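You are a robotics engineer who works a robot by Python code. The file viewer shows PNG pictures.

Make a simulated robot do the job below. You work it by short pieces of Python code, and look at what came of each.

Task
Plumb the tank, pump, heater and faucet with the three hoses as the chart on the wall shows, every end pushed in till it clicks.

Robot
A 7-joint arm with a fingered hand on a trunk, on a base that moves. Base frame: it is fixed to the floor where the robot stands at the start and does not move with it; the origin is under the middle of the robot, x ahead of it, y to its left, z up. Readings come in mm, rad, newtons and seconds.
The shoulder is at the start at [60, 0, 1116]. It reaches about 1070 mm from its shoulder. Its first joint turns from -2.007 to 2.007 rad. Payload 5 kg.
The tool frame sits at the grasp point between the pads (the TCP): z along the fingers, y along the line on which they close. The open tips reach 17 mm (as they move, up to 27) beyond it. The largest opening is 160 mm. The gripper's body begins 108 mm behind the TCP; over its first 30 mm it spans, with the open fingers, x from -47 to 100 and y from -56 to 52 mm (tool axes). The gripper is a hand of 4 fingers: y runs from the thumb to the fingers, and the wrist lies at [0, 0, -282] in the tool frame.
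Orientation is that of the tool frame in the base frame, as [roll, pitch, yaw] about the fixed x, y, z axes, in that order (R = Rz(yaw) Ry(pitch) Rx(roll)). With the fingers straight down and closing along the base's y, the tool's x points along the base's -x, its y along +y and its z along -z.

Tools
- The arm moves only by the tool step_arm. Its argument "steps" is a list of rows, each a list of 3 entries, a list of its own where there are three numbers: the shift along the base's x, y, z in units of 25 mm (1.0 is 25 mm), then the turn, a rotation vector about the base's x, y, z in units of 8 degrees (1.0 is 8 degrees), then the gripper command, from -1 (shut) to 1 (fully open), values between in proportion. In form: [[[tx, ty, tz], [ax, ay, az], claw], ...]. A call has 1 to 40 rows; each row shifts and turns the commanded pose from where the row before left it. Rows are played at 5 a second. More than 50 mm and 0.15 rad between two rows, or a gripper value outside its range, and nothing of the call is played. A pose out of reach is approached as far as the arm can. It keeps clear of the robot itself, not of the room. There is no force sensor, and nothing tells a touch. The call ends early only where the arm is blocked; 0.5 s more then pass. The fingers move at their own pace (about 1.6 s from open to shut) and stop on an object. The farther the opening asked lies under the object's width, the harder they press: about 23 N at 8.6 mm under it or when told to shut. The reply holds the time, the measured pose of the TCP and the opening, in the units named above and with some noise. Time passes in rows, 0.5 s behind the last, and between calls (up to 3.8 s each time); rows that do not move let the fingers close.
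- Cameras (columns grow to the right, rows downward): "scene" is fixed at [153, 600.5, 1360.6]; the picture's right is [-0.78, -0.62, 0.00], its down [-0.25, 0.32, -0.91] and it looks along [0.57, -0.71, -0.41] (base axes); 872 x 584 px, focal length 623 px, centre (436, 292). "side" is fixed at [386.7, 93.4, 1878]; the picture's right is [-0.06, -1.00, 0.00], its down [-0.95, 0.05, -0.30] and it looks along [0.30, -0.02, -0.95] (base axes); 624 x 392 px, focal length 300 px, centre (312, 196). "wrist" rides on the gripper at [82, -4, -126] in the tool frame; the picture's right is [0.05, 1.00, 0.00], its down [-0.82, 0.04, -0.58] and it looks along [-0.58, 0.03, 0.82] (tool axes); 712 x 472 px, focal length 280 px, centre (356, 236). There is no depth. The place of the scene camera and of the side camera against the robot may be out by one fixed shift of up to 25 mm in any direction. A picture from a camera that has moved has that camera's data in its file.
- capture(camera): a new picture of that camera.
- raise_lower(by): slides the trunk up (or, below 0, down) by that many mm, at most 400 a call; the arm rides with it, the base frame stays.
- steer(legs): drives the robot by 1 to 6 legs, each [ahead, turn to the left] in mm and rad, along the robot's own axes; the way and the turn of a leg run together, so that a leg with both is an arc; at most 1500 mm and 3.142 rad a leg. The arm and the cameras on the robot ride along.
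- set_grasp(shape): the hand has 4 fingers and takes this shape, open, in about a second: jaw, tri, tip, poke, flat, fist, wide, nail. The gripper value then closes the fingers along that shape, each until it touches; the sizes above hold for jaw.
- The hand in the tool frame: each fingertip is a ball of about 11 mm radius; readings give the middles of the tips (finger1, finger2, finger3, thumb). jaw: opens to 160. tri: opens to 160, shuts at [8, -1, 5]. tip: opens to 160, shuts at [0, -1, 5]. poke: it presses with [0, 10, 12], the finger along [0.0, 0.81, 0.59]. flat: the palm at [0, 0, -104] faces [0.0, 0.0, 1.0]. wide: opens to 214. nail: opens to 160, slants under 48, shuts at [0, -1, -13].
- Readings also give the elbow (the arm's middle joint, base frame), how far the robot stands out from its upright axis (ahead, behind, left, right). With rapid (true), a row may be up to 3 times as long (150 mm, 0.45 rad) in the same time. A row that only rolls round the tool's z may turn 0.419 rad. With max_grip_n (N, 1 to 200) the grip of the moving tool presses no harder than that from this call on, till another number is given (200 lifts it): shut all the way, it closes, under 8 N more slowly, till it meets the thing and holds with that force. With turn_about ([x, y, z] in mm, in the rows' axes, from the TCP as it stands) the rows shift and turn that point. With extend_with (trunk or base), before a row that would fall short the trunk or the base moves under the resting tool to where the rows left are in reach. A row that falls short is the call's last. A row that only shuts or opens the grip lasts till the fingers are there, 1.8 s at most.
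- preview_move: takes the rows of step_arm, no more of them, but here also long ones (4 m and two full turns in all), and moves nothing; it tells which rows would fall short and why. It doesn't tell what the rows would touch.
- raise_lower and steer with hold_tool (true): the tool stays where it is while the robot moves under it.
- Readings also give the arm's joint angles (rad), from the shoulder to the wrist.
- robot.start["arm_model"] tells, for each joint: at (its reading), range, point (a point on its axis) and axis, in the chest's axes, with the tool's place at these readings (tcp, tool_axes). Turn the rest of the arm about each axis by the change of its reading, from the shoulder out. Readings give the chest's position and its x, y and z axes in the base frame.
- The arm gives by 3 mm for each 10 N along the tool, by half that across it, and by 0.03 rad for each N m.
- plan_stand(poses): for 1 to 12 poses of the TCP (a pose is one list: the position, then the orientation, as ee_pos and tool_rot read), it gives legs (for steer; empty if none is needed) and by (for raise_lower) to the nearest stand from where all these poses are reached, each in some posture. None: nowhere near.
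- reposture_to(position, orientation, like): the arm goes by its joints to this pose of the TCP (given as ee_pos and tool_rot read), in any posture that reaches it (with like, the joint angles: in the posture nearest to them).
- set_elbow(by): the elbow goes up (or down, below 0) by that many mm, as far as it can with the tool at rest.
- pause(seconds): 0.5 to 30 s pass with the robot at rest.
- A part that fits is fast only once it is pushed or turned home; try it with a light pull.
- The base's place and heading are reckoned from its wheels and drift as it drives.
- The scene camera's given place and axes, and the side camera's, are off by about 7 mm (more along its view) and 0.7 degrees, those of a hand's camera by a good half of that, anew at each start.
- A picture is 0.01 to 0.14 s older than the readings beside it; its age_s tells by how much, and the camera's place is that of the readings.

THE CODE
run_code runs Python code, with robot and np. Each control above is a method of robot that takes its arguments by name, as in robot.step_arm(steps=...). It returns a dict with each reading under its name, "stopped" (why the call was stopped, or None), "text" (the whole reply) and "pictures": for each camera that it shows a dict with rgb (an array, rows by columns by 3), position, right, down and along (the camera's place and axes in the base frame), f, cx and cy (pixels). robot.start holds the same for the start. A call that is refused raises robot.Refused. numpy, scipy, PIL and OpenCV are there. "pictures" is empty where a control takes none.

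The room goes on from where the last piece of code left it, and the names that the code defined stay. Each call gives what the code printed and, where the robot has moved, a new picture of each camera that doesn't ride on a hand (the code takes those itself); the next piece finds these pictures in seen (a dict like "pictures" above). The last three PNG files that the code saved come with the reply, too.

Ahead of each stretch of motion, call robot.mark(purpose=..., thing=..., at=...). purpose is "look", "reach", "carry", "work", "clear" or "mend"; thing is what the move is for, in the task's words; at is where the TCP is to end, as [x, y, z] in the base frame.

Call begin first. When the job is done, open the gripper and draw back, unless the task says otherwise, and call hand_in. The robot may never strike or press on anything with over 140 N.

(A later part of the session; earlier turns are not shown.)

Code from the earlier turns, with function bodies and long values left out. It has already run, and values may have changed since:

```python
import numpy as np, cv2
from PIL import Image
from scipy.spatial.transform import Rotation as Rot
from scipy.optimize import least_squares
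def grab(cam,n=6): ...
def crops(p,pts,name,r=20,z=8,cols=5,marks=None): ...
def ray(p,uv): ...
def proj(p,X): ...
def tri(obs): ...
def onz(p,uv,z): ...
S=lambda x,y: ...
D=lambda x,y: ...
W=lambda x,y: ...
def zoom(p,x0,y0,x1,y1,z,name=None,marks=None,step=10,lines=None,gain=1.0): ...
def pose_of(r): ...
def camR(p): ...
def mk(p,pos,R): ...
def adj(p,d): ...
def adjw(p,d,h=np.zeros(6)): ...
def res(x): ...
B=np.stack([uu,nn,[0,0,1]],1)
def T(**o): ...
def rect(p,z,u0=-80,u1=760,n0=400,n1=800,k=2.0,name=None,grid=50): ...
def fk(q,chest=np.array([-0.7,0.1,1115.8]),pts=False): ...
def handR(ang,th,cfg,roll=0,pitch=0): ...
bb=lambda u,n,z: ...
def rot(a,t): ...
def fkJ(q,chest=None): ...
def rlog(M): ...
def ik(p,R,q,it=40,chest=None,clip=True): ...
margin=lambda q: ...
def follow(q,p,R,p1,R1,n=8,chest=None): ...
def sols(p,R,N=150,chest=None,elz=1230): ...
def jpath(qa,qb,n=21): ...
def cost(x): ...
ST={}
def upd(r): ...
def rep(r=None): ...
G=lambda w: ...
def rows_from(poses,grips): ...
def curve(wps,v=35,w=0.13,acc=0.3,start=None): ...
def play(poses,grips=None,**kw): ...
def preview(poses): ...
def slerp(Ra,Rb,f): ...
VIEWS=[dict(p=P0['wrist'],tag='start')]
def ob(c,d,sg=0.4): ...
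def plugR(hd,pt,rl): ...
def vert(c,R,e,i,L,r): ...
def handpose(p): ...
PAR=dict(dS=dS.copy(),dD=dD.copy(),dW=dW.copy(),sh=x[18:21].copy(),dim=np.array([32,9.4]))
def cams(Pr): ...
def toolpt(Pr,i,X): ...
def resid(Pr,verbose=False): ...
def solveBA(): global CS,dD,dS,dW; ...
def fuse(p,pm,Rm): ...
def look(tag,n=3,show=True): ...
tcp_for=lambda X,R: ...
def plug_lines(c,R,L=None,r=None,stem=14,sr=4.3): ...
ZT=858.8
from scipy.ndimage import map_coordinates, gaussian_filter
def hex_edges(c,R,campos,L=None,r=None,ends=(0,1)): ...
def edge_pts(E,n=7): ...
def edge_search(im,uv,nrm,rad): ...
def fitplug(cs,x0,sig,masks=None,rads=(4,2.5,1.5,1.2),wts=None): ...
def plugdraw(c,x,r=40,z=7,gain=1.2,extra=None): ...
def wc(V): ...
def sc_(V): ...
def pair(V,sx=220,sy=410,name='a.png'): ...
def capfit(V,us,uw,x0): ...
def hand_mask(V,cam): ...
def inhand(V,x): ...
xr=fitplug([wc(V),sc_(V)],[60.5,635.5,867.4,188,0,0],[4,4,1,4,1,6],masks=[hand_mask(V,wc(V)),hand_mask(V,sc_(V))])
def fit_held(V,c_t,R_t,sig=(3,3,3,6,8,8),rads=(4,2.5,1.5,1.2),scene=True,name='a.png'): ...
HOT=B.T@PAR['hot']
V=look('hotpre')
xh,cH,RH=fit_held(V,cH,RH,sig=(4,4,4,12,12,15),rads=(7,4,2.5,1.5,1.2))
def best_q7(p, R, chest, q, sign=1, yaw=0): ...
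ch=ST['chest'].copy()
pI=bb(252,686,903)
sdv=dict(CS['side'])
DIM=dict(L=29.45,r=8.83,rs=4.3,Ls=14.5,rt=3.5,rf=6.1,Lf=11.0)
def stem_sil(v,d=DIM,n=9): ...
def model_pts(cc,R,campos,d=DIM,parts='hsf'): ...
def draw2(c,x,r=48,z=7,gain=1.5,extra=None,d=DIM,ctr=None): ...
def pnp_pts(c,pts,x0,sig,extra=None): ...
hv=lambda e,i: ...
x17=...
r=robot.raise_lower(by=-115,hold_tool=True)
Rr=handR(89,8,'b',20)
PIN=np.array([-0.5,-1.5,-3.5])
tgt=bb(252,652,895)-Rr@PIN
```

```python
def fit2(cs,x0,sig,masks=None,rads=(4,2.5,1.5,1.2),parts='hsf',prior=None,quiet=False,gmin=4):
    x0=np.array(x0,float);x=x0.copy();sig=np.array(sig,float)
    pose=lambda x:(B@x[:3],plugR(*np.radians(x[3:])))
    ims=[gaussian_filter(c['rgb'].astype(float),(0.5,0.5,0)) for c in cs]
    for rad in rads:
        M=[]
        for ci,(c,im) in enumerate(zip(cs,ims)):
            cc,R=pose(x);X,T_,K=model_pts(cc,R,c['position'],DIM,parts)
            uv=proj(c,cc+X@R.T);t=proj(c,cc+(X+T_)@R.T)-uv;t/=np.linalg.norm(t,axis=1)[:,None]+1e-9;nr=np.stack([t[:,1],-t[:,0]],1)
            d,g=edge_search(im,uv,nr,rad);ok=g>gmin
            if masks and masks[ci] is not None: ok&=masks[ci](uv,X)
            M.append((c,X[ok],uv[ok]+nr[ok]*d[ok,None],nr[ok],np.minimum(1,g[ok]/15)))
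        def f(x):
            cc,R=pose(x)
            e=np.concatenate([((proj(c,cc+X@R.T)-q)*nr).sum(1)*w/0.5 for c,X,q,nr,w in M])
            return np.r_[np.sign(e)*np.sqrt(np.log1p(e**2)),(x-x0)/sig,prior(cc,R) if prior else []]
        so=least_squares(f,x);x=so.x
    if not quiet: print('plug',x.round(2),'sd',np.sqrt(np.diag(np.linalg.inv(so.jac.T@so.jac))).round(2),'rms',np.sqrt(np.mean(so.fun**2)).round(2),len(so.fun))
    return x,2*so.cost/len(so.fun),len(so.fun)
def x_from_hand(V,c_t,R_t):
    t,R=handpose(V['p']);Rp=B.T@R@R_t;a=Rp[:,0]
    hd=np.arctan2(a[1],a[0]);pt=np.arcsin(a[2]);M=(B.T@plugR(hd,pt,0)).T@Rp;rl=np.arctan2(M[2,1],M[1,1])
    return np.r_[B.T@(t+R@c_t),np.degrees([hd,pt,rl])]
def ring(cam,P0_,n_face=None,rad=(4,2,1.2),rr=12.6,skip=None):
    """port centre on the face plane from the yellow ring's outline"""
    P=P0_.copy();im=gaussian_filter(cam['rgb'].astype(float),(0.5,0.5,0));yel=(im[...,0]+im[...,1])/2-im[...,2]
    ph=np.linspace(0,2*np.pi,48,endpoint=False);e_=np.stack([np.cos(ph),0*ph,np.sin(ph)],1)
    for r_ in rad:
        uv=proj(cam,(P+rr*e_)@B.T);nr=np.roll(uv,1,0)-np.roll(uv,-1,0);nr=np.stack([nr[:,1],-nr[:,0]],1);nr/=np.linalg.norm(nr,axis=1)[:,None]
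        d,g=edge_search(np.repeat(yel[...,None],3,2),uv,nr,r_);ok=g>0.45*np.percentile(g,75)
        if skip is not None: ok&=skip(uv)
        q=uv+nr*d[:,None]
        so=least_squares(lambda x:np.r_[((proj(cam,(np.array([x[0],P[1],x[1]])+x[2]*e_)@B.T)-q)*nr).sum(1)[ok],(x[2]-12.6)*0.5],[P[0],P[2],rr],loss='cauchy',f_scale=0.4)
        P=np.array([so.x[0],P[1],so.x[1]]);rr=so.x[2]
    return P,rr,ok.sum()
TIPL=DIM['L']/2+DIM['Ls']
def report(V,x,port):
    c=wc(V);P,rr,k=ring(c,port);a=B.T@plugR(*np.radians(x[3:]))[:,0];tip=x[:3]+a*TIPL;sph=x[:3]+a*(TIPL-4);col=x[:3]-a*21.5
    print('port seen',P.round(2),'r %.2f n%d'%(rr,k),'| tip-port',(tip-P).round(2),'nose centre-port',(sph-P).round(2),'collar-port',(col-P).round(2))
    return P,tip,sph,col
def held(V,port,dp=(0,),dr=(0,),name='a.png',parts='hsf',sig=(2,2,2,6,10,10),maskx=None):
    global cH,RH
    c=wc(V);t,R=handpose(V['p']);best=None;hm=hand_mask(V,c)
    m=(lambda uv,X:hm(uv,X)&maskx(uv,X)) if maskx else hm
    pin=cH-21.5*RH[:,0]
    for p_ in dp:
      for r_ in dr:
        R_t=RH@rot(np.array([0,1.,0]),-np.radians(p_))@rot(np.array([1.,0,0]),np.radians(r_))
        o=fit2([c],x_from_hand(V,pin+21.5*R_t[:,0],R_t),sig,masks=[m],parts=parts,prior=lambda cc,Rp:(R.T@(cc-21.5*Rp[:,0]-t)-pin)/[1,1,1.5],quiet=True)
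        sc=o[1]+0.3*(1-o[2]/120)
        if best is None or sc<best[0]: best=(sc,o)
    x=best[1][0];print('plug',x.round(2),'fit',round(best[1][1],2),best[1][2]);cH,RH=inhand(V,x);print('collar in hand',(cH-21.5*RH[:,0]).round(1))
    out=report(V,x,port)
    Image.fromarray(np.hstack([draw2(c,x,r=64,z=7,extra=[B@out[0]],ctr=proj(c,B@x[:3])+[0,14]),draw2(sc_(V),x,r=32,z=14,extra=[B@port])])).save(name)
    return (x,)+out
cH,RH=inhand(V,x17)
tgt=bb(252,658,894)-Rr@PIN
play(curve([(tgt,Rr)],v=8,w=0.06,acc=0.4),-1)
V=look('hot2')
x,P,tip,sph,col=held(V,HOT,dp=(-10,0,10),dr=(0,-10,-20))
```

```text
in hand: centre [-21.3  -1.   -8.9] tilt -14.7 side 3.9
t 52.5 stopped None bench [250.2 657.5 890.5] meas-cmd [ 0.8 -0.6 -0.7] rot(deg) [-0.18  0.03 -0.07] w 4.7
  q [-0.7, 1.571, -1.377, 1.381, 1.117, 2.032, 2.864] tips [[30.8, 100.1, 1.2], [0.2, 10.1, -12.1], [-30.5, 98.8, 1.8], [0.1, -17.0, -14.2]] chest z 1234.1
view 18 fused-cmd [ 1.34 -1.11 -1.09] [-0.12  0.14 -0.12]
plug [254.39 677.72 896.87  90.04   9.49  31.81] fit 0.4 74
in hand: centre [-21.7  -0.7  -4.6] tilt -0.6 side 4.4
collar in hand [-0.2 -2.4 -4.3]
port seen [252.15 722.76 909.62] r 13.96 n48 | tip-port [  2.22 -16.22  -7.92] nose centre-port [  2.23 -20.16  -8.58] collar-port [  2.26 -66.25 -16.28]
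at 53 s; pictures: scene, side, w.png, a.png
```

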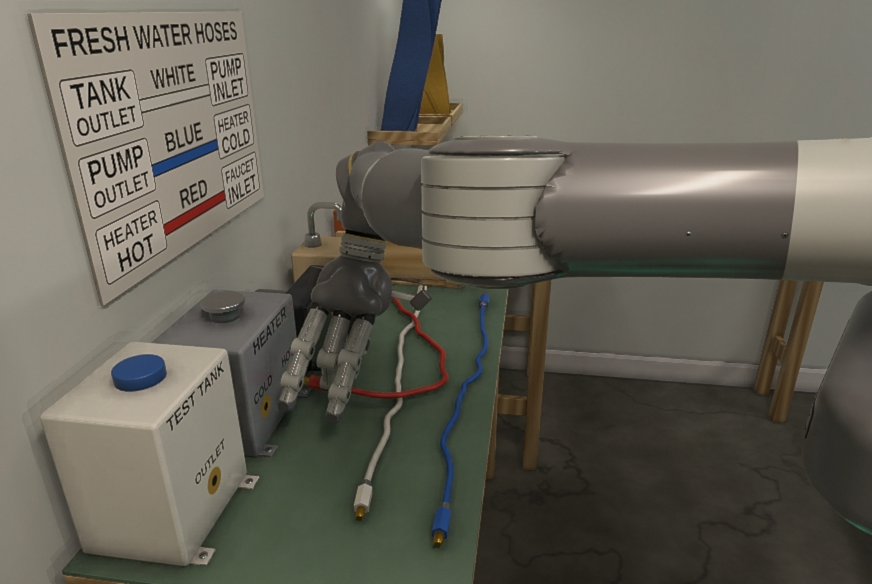

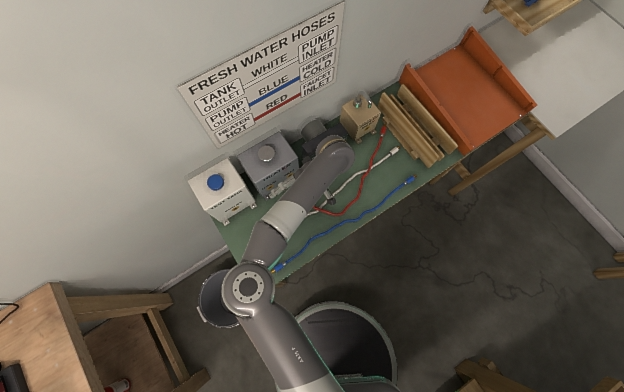

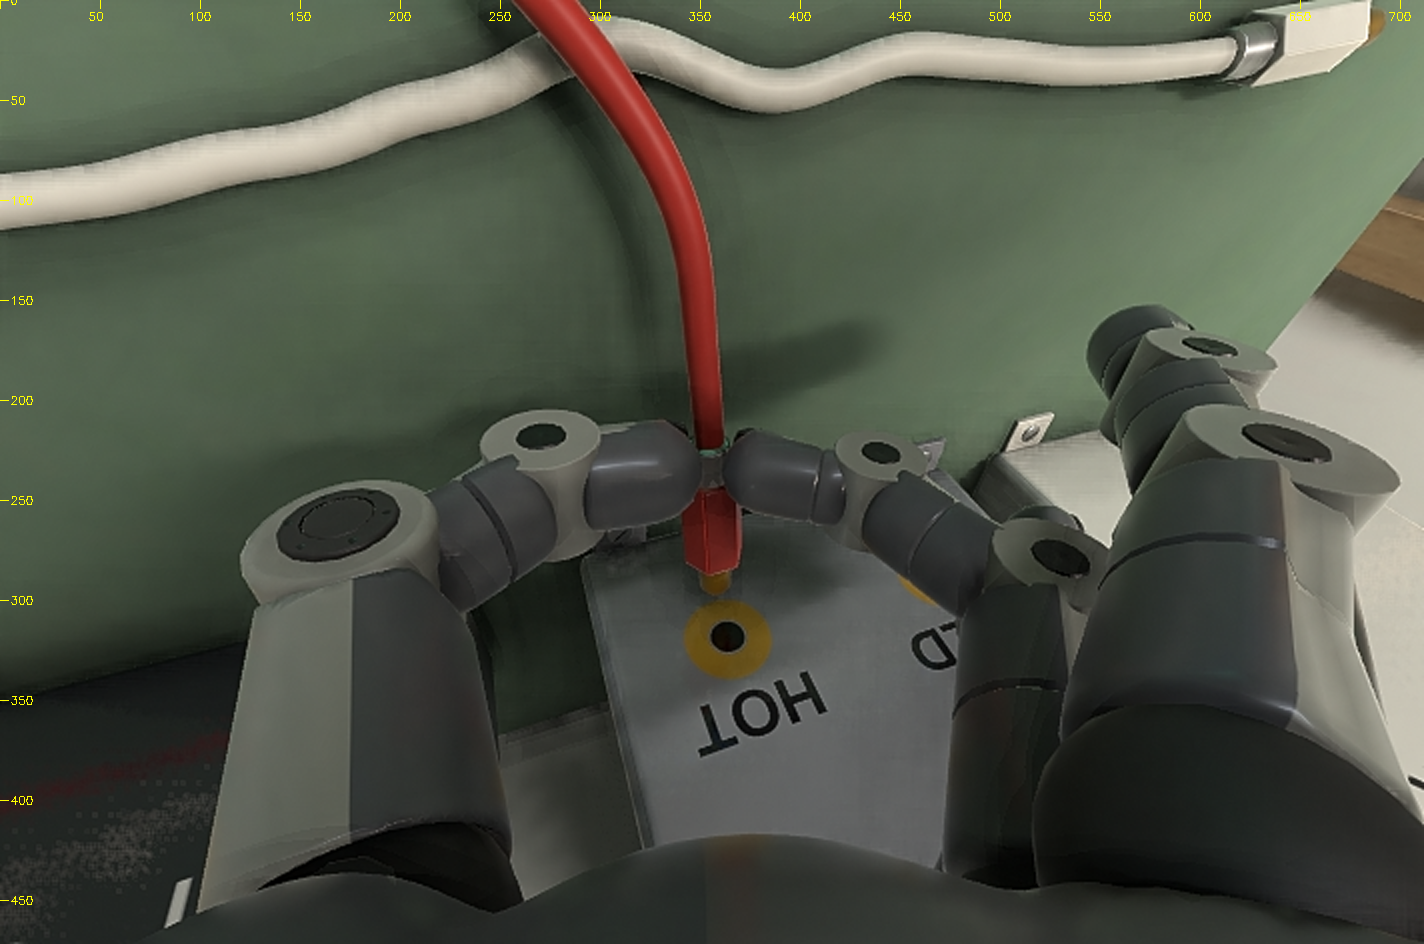

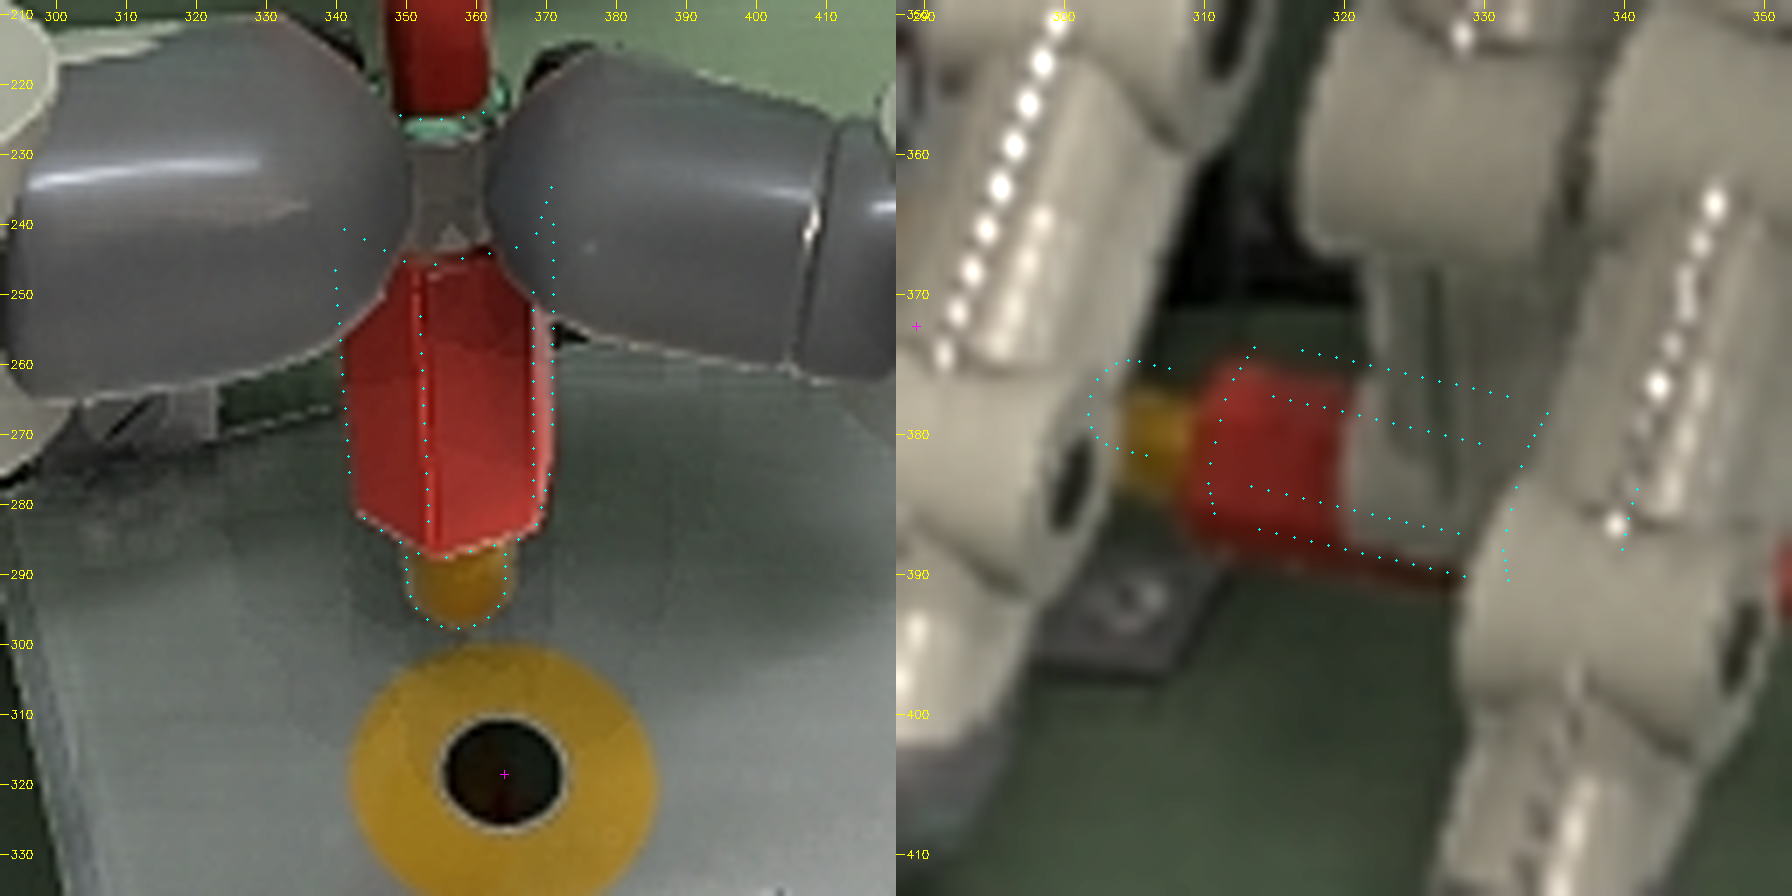

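```python
def colmask(cam,kind,grow=2):
    im=cam['rgb'].astype(float);R_,G_,B_=im[...,0],im[...,1],im[...,2]
    brass=(R_>1.12*G_)&(G_>1.6*B_)&(R_>45)
    body=dict(r=(R_>1.8*G_)&(R_>35),b=(B_>1.5*R_)&(B_>1.2*G_)&(B_>35),w=(R_>G_)&(R_>125))[kind]
    bg=(G_>R_*1.05)&(G_>B_*1.05)
    ob_=(brass|body).astype(np.uint8);k=np.ones((2*grow+1,)*2,np.uint8)
    near=cv2.dilate(ob_,k)>0
    other=cv2.dilate(cv2.erode(((ob_==0)&~bg&(im.sum(2)>150)).astype(np.uint8),np.ones((3,3),np.uint8)),np.ones((5,5),np.uint8))>0
    ok=near&~other
    return lambda uv,X:ok[np.clip(uv[:,1].astype(int),0,ok.shape[0]-1),np.clip(uv[:,0].astype(int),0,ok.shape[1]-1)]
def held2(V,x0,port,kind,name='a.png',smask=None,wmask=None,sig=(3,3,3,5,6,8),rads=(2.5,1.5,1.2),parts='hsf'):
    global cH,RH
    c=wc(V);s_=sc_(V);hm=hand_mask(V,c)
    x,q_,k=fit2([c,s_],x0,sig,masks=[(lambda uv,X:hm(uv,X)&wmask(uv,X)) if wmask else hm,smask or colmask(s_,kind)],rads=rads,parts=parts)
    cH,RH=inhand(V,x);print('collar in hand',(cH-21.5*RH[:,0]).round(1));out=report(V,x,port)
    Image.fromarray(np.hstack([draw2(c,x,r=64,z=7,extra=[B@out[0]],ctr=proj(c,B@x[:3])+[0,14]),draw2(s_,x,r=32,z=14,extra=[B@port])])).save(name)
    return (x,)+out
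dray=B.T@(B@x[:3]-wc(V)['position']);dray/=np.linalg.norm(dray)
x,P,tip,sph,col=held2(V,np.r_[x[:3]+3*dray,x[3:]],HOT,'r')
```

```text
plug [253.66 680.6  895.29  90.53   8.07  32.22] sd [0.1  0.2  0.16 0.39 0.4  0.82] rms 0.6 115
in hand: centre [-24.3  -0.5  -2.4] tilt 0.9 side 4.4
collar in hand [-2.8 -2.2 -2.7]
port seen [252.15 722.76 909.62] r 13.96 n48 | tip-port [  1.25 -13.22 -10.23] nose centre-port [  1.28 -17.18 -10.79] collar-port [  1.71 -63.44 -17.35]
at 53 s; pictures: a.png
```

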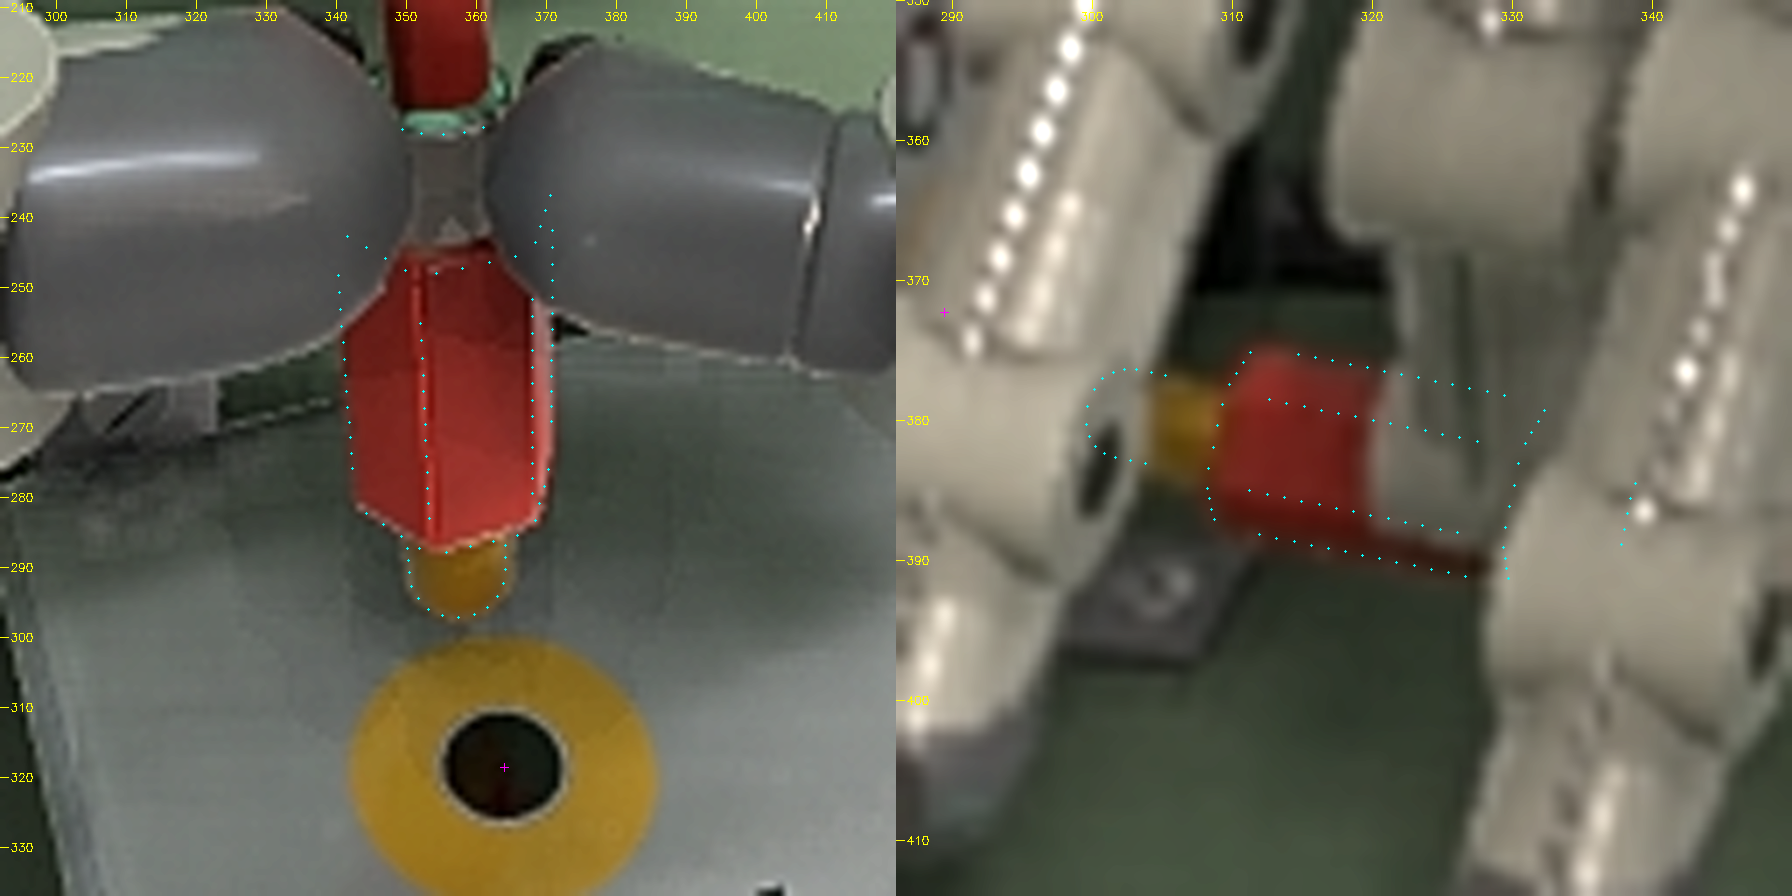

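```python
def nudge(d,dR=None,v=4,about=None,n=None,**kw):
    R1=ST['R'] if dR is None else dR
    p1=ST['p']+B@np.array(d,float)
    if about is not None: p1=p1+ST['R']@about-R1@about
    ps=curve([(p1,R1)],v=v,w=0.04,acc=0.5)
    return play(ps,**kw)
nudge([-1.4,10,8.3])
V=look('hot3',show=False)
x,P,tip,sph,col=held(V,HOT,dp=(-4,0,4,8),dr=(0,))
x,P,tip,sph,col=held2(V,x,HOT,'r',name='b.png')
```

```text
t 53.9 stopped None bench [248.9 668.1 899.9] meas-cmd [1.  0.1 0.4] rot(deg) [-0.18  0.03 -0.07] w 4.7
  q [-0.698, 1.564, -1.386, 1.353, 1.11, 2.035, 2.889] tips [[30.8, 100.1, 1.2], [0.2, 10.1, -12.1], [-30.5, 98.8, 1.8], [0.1, -17.0, -14.2]] chest z 1234.1
view 19 fused-cmd [ 0.42 -0.72 -0.48] [-0.16  0.07 -0.15]
plug [251.68 689.62 905.    89.87  11.09  30.13] fit 0.32 75
in hand: centre [-23.   -0.6  -3.5] tilt -2.2 side 4.8
collar in hand [-1.6 -2.4 -2.6]
port seen [252.97 722.76 910.5 ] r 13.89 n38 | tip-port [-1.22 -4.46  0.12] nose centre-port [-1.23 -8.39 -0.65] collar-port [ -1.34 -54.24  -9.64]
plug [251.21 690.94 903.74  89.73  12.38  29.93] sd [0.12 0.23 0.19 0.41 0.44 0.88] rms 0.63 112
in hand: centre [-24.2  -0.5  -2. ] tilt -3.5 side 5.1
collar in hand [-2.8 -2.5 -0.7]
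port seen [252.97 722.76 910.5 ] r 13.89 n38 | tip-port [-1.62 -3.27 -0.5 ] nose centre-port [-1.64 -7.18 -1.36] collar-port [ -1.85 -52.82 -11.37]
at 54 s; pictures: scene, side, a.png, b.png
```

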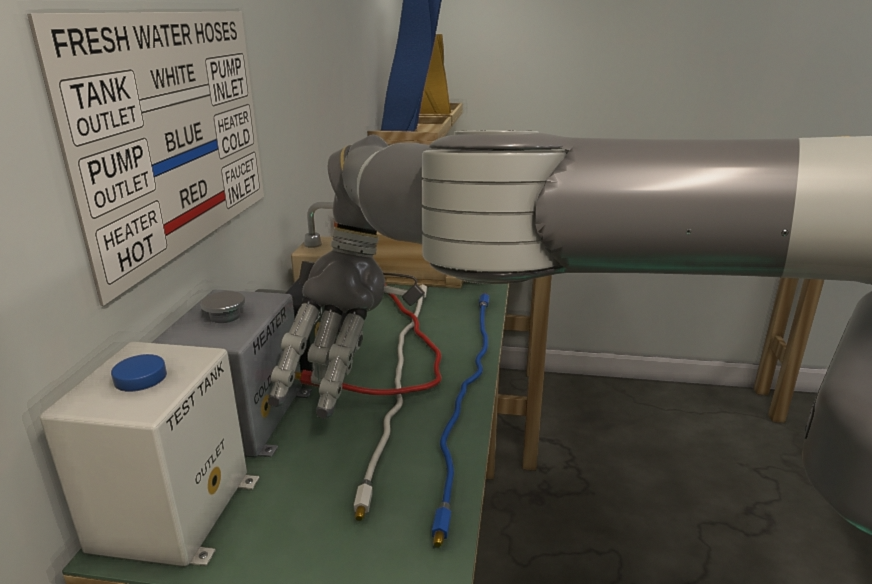

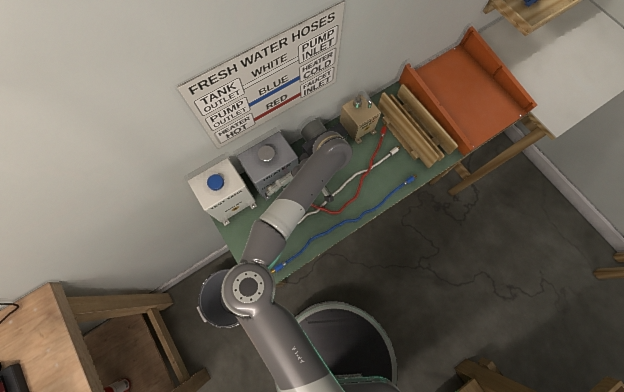

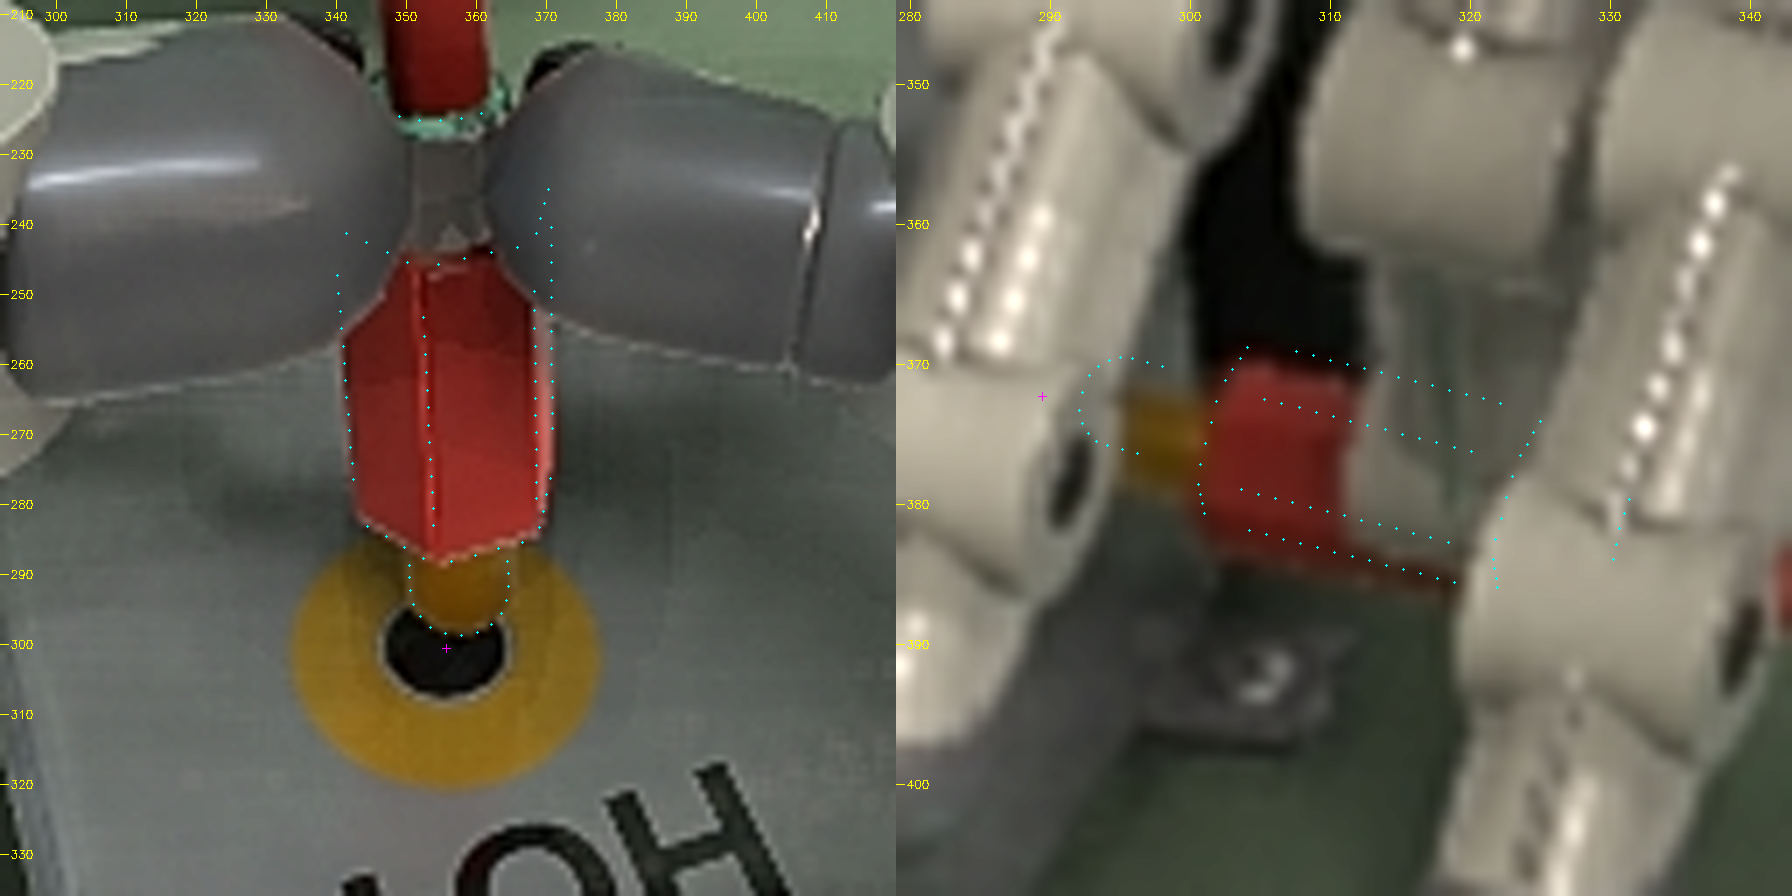

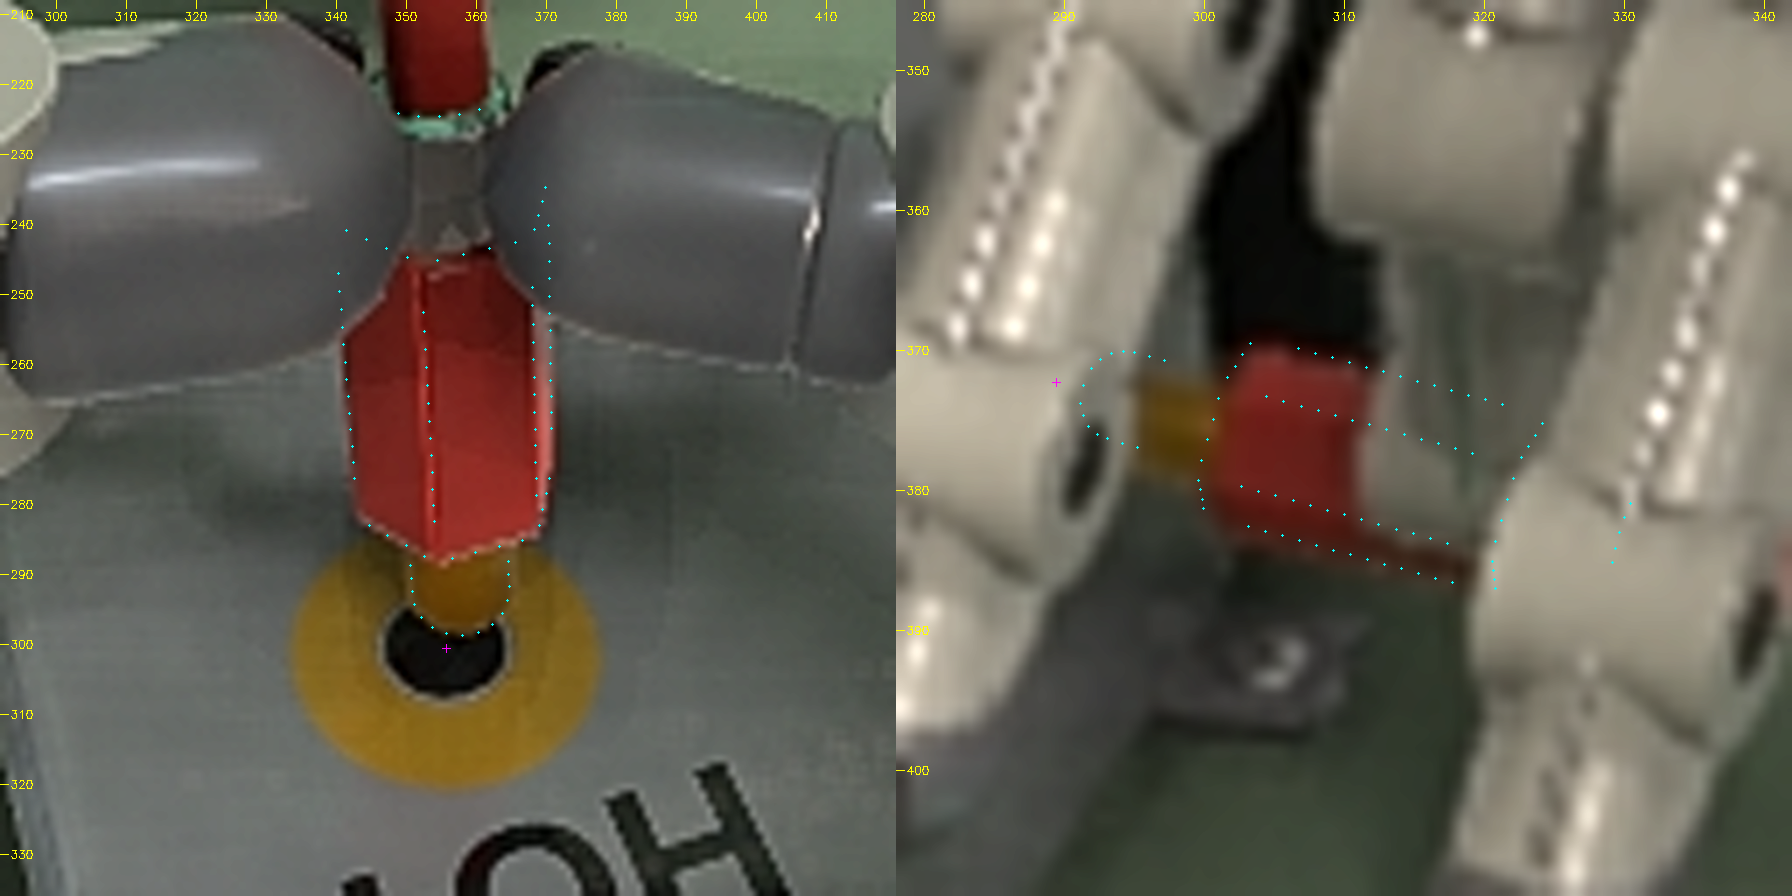

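```python
def anchor(V,port,skip=None):
    c=wc(V);P,rr,k=ring(c,port,skip=skip);d=B@P-c['position'];dn=d/np.linalg.norm(d)
    e=B@(port-P);e_perp=e-dn*(e@dn)
    along=-(14.0/rr-1)*np.linalg.norm(d)+(e@dn)   # from the ring's size
    sh=e_perp+dn*0.3*np.clip(along,-2,2)
    V['p']=mk(V['p'],V['p']['position']+sh,camR(V['p']));print('anchor shift',(B.T@sh).round(2),'ring r %.2f n %d'%(rr,k))
anchor(V,HOT)
x,P,tip,sph,col=held2(V,x,HOT,'r',name='b.png')
```

```text
anchor shift [-0.94 -0.71 -0.25] ring r 13.89 n 38
plug [250.31 690.25 903.71  89.56  11.74  31.56] sd [0.11 0.21 0.18 0.42 0.52 0.87] rms 0.58 113
in hand: centre [-24.2  -0.5  -2.2] tilt -3.0 side 4.7
collar in hand [-2.8 -2.3 -1.1]
port seen [251.85 722.76 909.81] r 13.95 n38 | tip-port [-1.33 -3.9  -0.16] nose centre-port [-1.36 -7.81 -0.97] collar-port [ -1.71 -53.56 -10.48]
at 54 s; pictures: b.png
```

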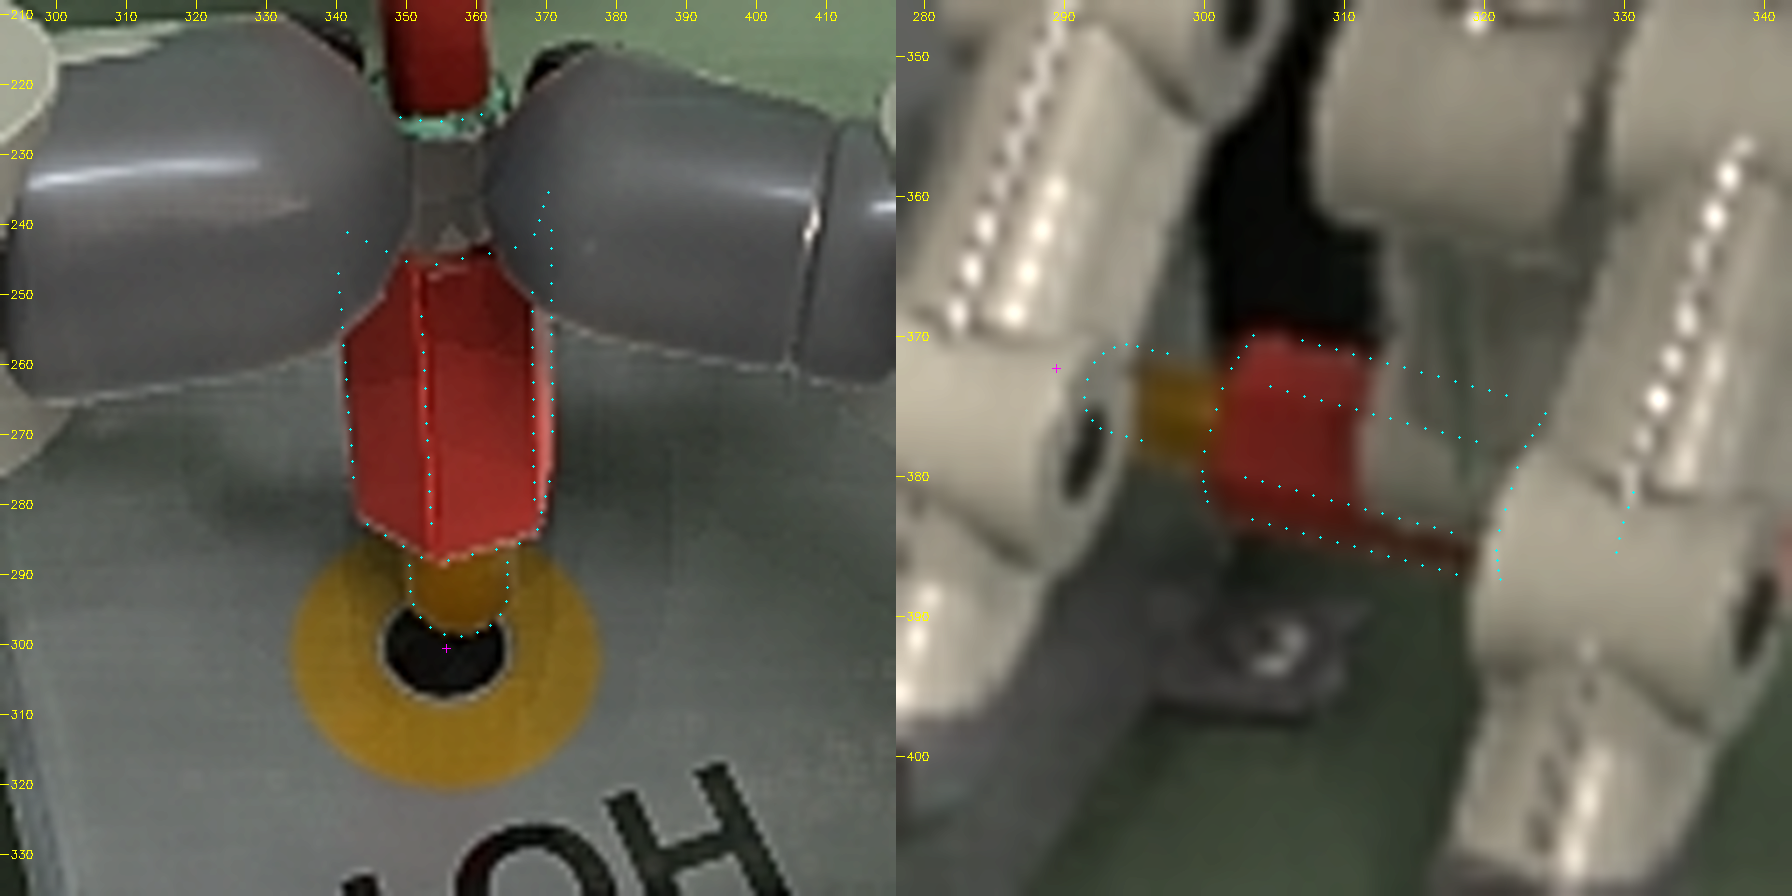

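```python
robot.mark(purpose='work',thing='red hose end into heater HOT',at=bb(251,686,908).round().tolist())
p0_=ST['p'].copy();R_=ST['R']
play([(p0_+B@[1.0,1.5,0.8],R_),(p0_+B@[1.5,4,1.2],R_),(p0_+B@[1.5,6.5,1.5],R_),(p0_+B@[1.5,8.8,2.2],R_)])
V=look('hot4',show=False);anchor(V,HOT)
x,P,tip,sph,col=held2(V,x_from_hand(V,cH,RH),HOT,'r',name='b.png',parts='hf')
```

```text
t 55.1 stopped None bench [251.  675.  900.2] meas-cmd [ 1.6 -1.9 -1.5] rot(deg) [-0.18  0.03 -0.07] w 4.7
  q [-0.681, 1.566, -1.391, 1.312, 1.112, 2.037, 2.913] tips [[30.8, 100.1, 1.2], [0.2, 10.1, -12.1], [-30.5, 98.8, 1.8], [0.1, -17.0, -14.2]] chest z 1234.1
view 20 fused-cmd [ 1.49 -1.55 -0.48] [-0.1   0.13 -0.14]
anchor shift [-1.   -0.36  0.02] ring r 13.95 n 36
plug [253.29 697.05 905.74  91.72   8.47  25.34] sd [0.14 0.24 0.17 0.62 0.56 1.12] rms 0.65 82
in hand: centre [-22.7  -1.1  -2.1] tilt 0.9 side 5.6
collar in hand [-1.3 -3.2 -2.5]
port seen [251.85 722.76 909.82] r 13.99 n36 | tip-port [0.58 3.19 0.23] nose centre-port [ 0.7  -0.77 -0.36] collar-port [  2.08 -46.96  -7.24]
at 55 s; pictures: scene, side, b.png
```

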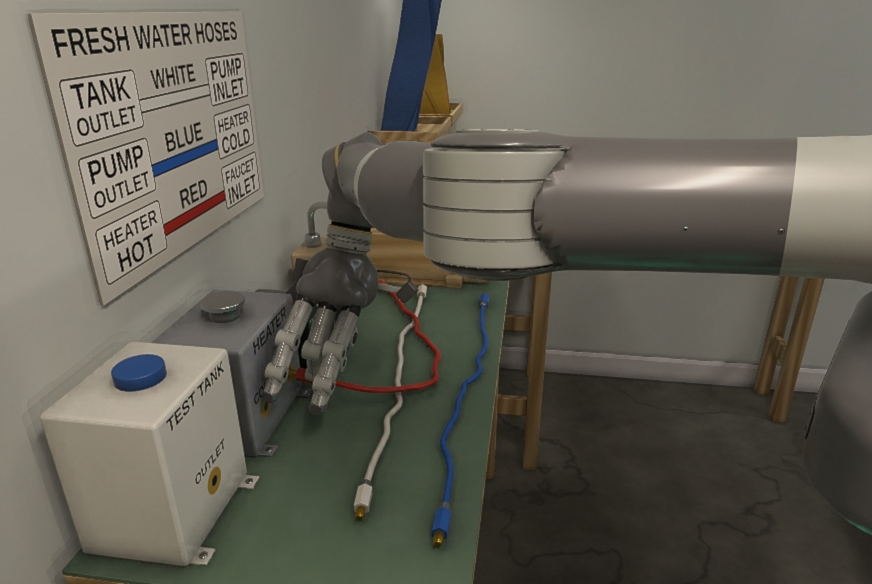

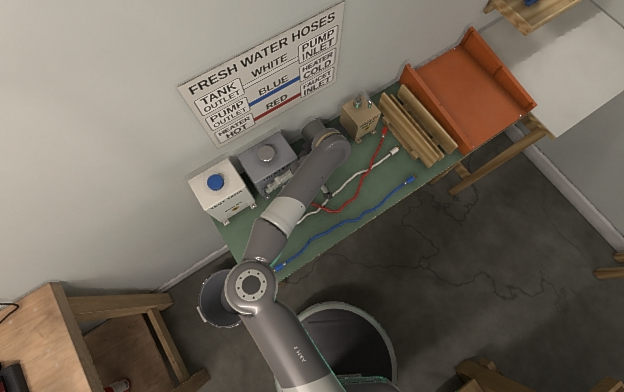

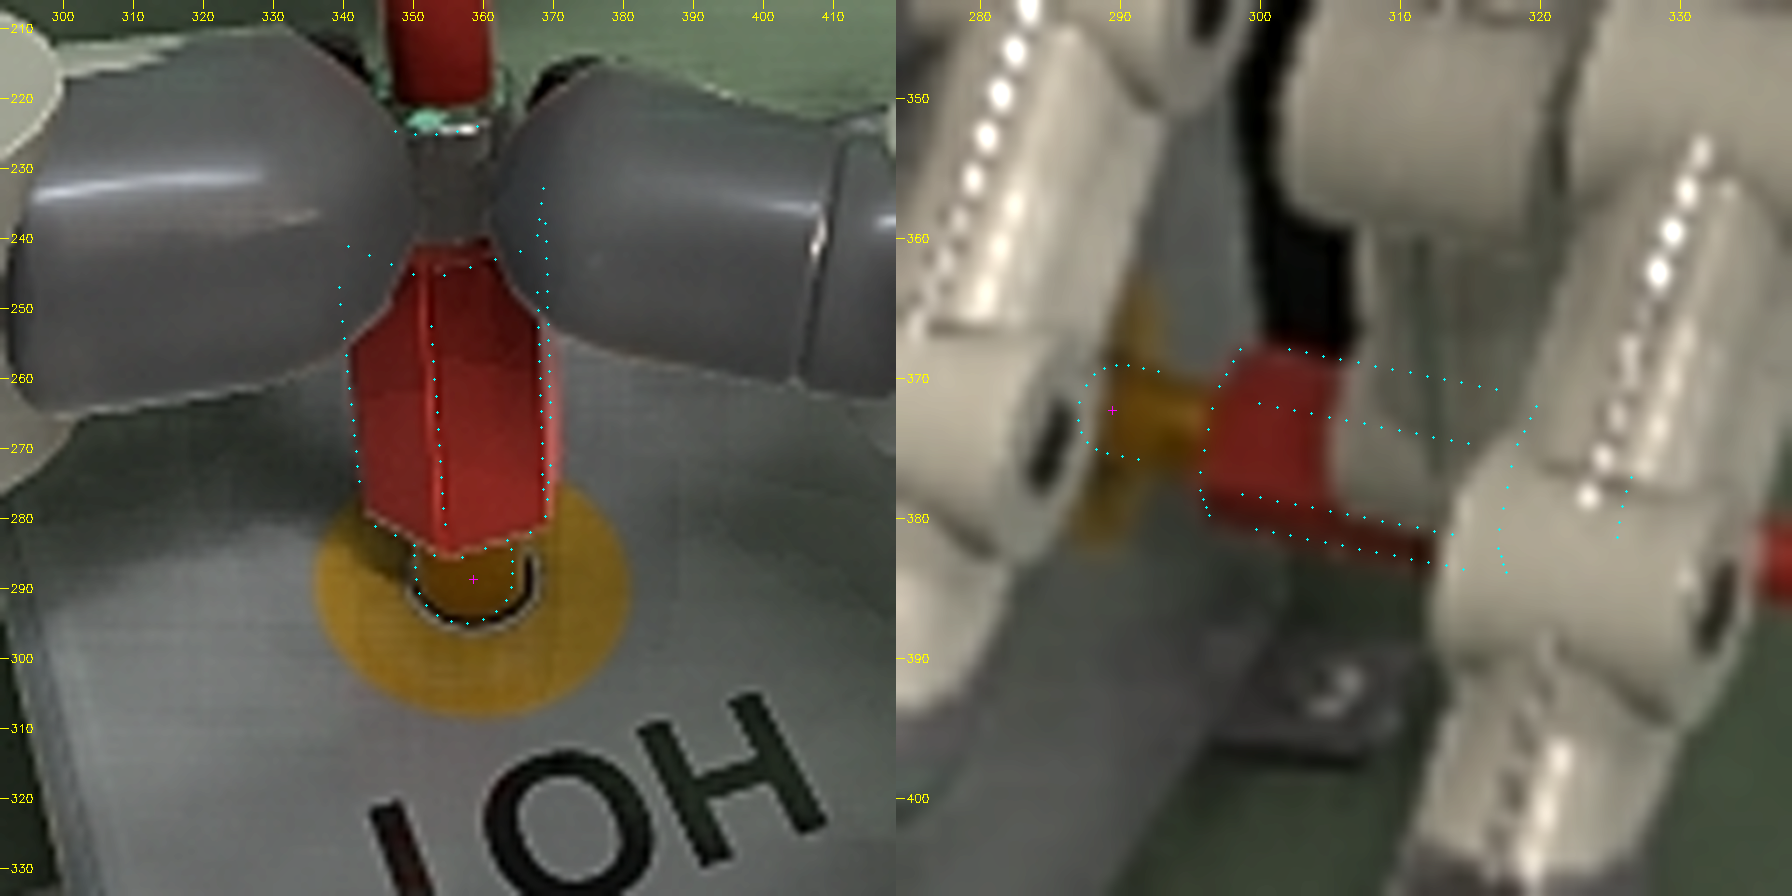

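```python
COL=cH-21.5*RH[:,0]
def arc(ds,dRs=None,g=None,**kw):
    p0_,R0_=ST['p'].copy(),ST['R'].copy();ps=[]
    for i,d in enumerate(ds):
        R1=R0_ if dRs is None else Rot.from_rotvec(B@np.radians(dRs[i])).as_matrix()@R0_
        ps.append((p0_+B@np.array(d,float)+R0_@COL-R1@COL,R1))
    return play(ps,g,**kw)
arc([[-0.5,0.3,2],[-1,0.8,4],[-1.5,2,6],[-1.8,3.5,7.2],[-1.8,5,7.4]],[[0,0,.8],[0,0,1.6],[0,0,2.4],[0,0,3.2],[0,0,4]])
V=look('hot5',show=False);anchor(V,HOT)
x0_=np.r_[HOT+[0,-21.5,0],90,1,x[5]]
x,P,tip,sph,col=held2(V,x0_,HOT,'r',name='b.png',parts='hf',rads=(4,2.5,1.5,1.2))
```

```text
t 56.5 stopped None bench [248.7 678.4 908.7] meas-cmd [ 0.9 -3.1 -0.4] rot(deg) [-0.01 -0.04 -0.53] w 4.6
  q [-0.667, 1.55, -1.384, 1.274, 1.07, 2.047, 2.875] tips [[30.8, 100.1, 1.2], [0.8, 10.6, -13.3], [-30.5, 98.8, 1.8], [0.1, -17.0, -14.2]] chest z 1234.1
view 21 fused-cmd [ 1.08 -3.74 -0.12] [-0.1   0.01 -0.54]
anchor shift [ 0.33 -0.33 -0.86] ring r 14.00 n 33
plug [252.28 700.91 909.47  90.7    1.38  26.86] sd [0.12 0.23 0.15 0.58 0.47 0.82] rms 0.56 99
in hand: centre [-23.4  -3.4   0.5] tilt 6.0 side -1.1
collar in hand [-2.  -3.  -1.7]
port seen [251.85 722.76 909.82] r 14.03 n33 | tip-port [0.08 7.37 0.36] nose centre-port [0.12 3.37 0.26] collar-port [  0.69 -43.34  -0.86]
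at 57 s; pictures: scene, side, b.png
```

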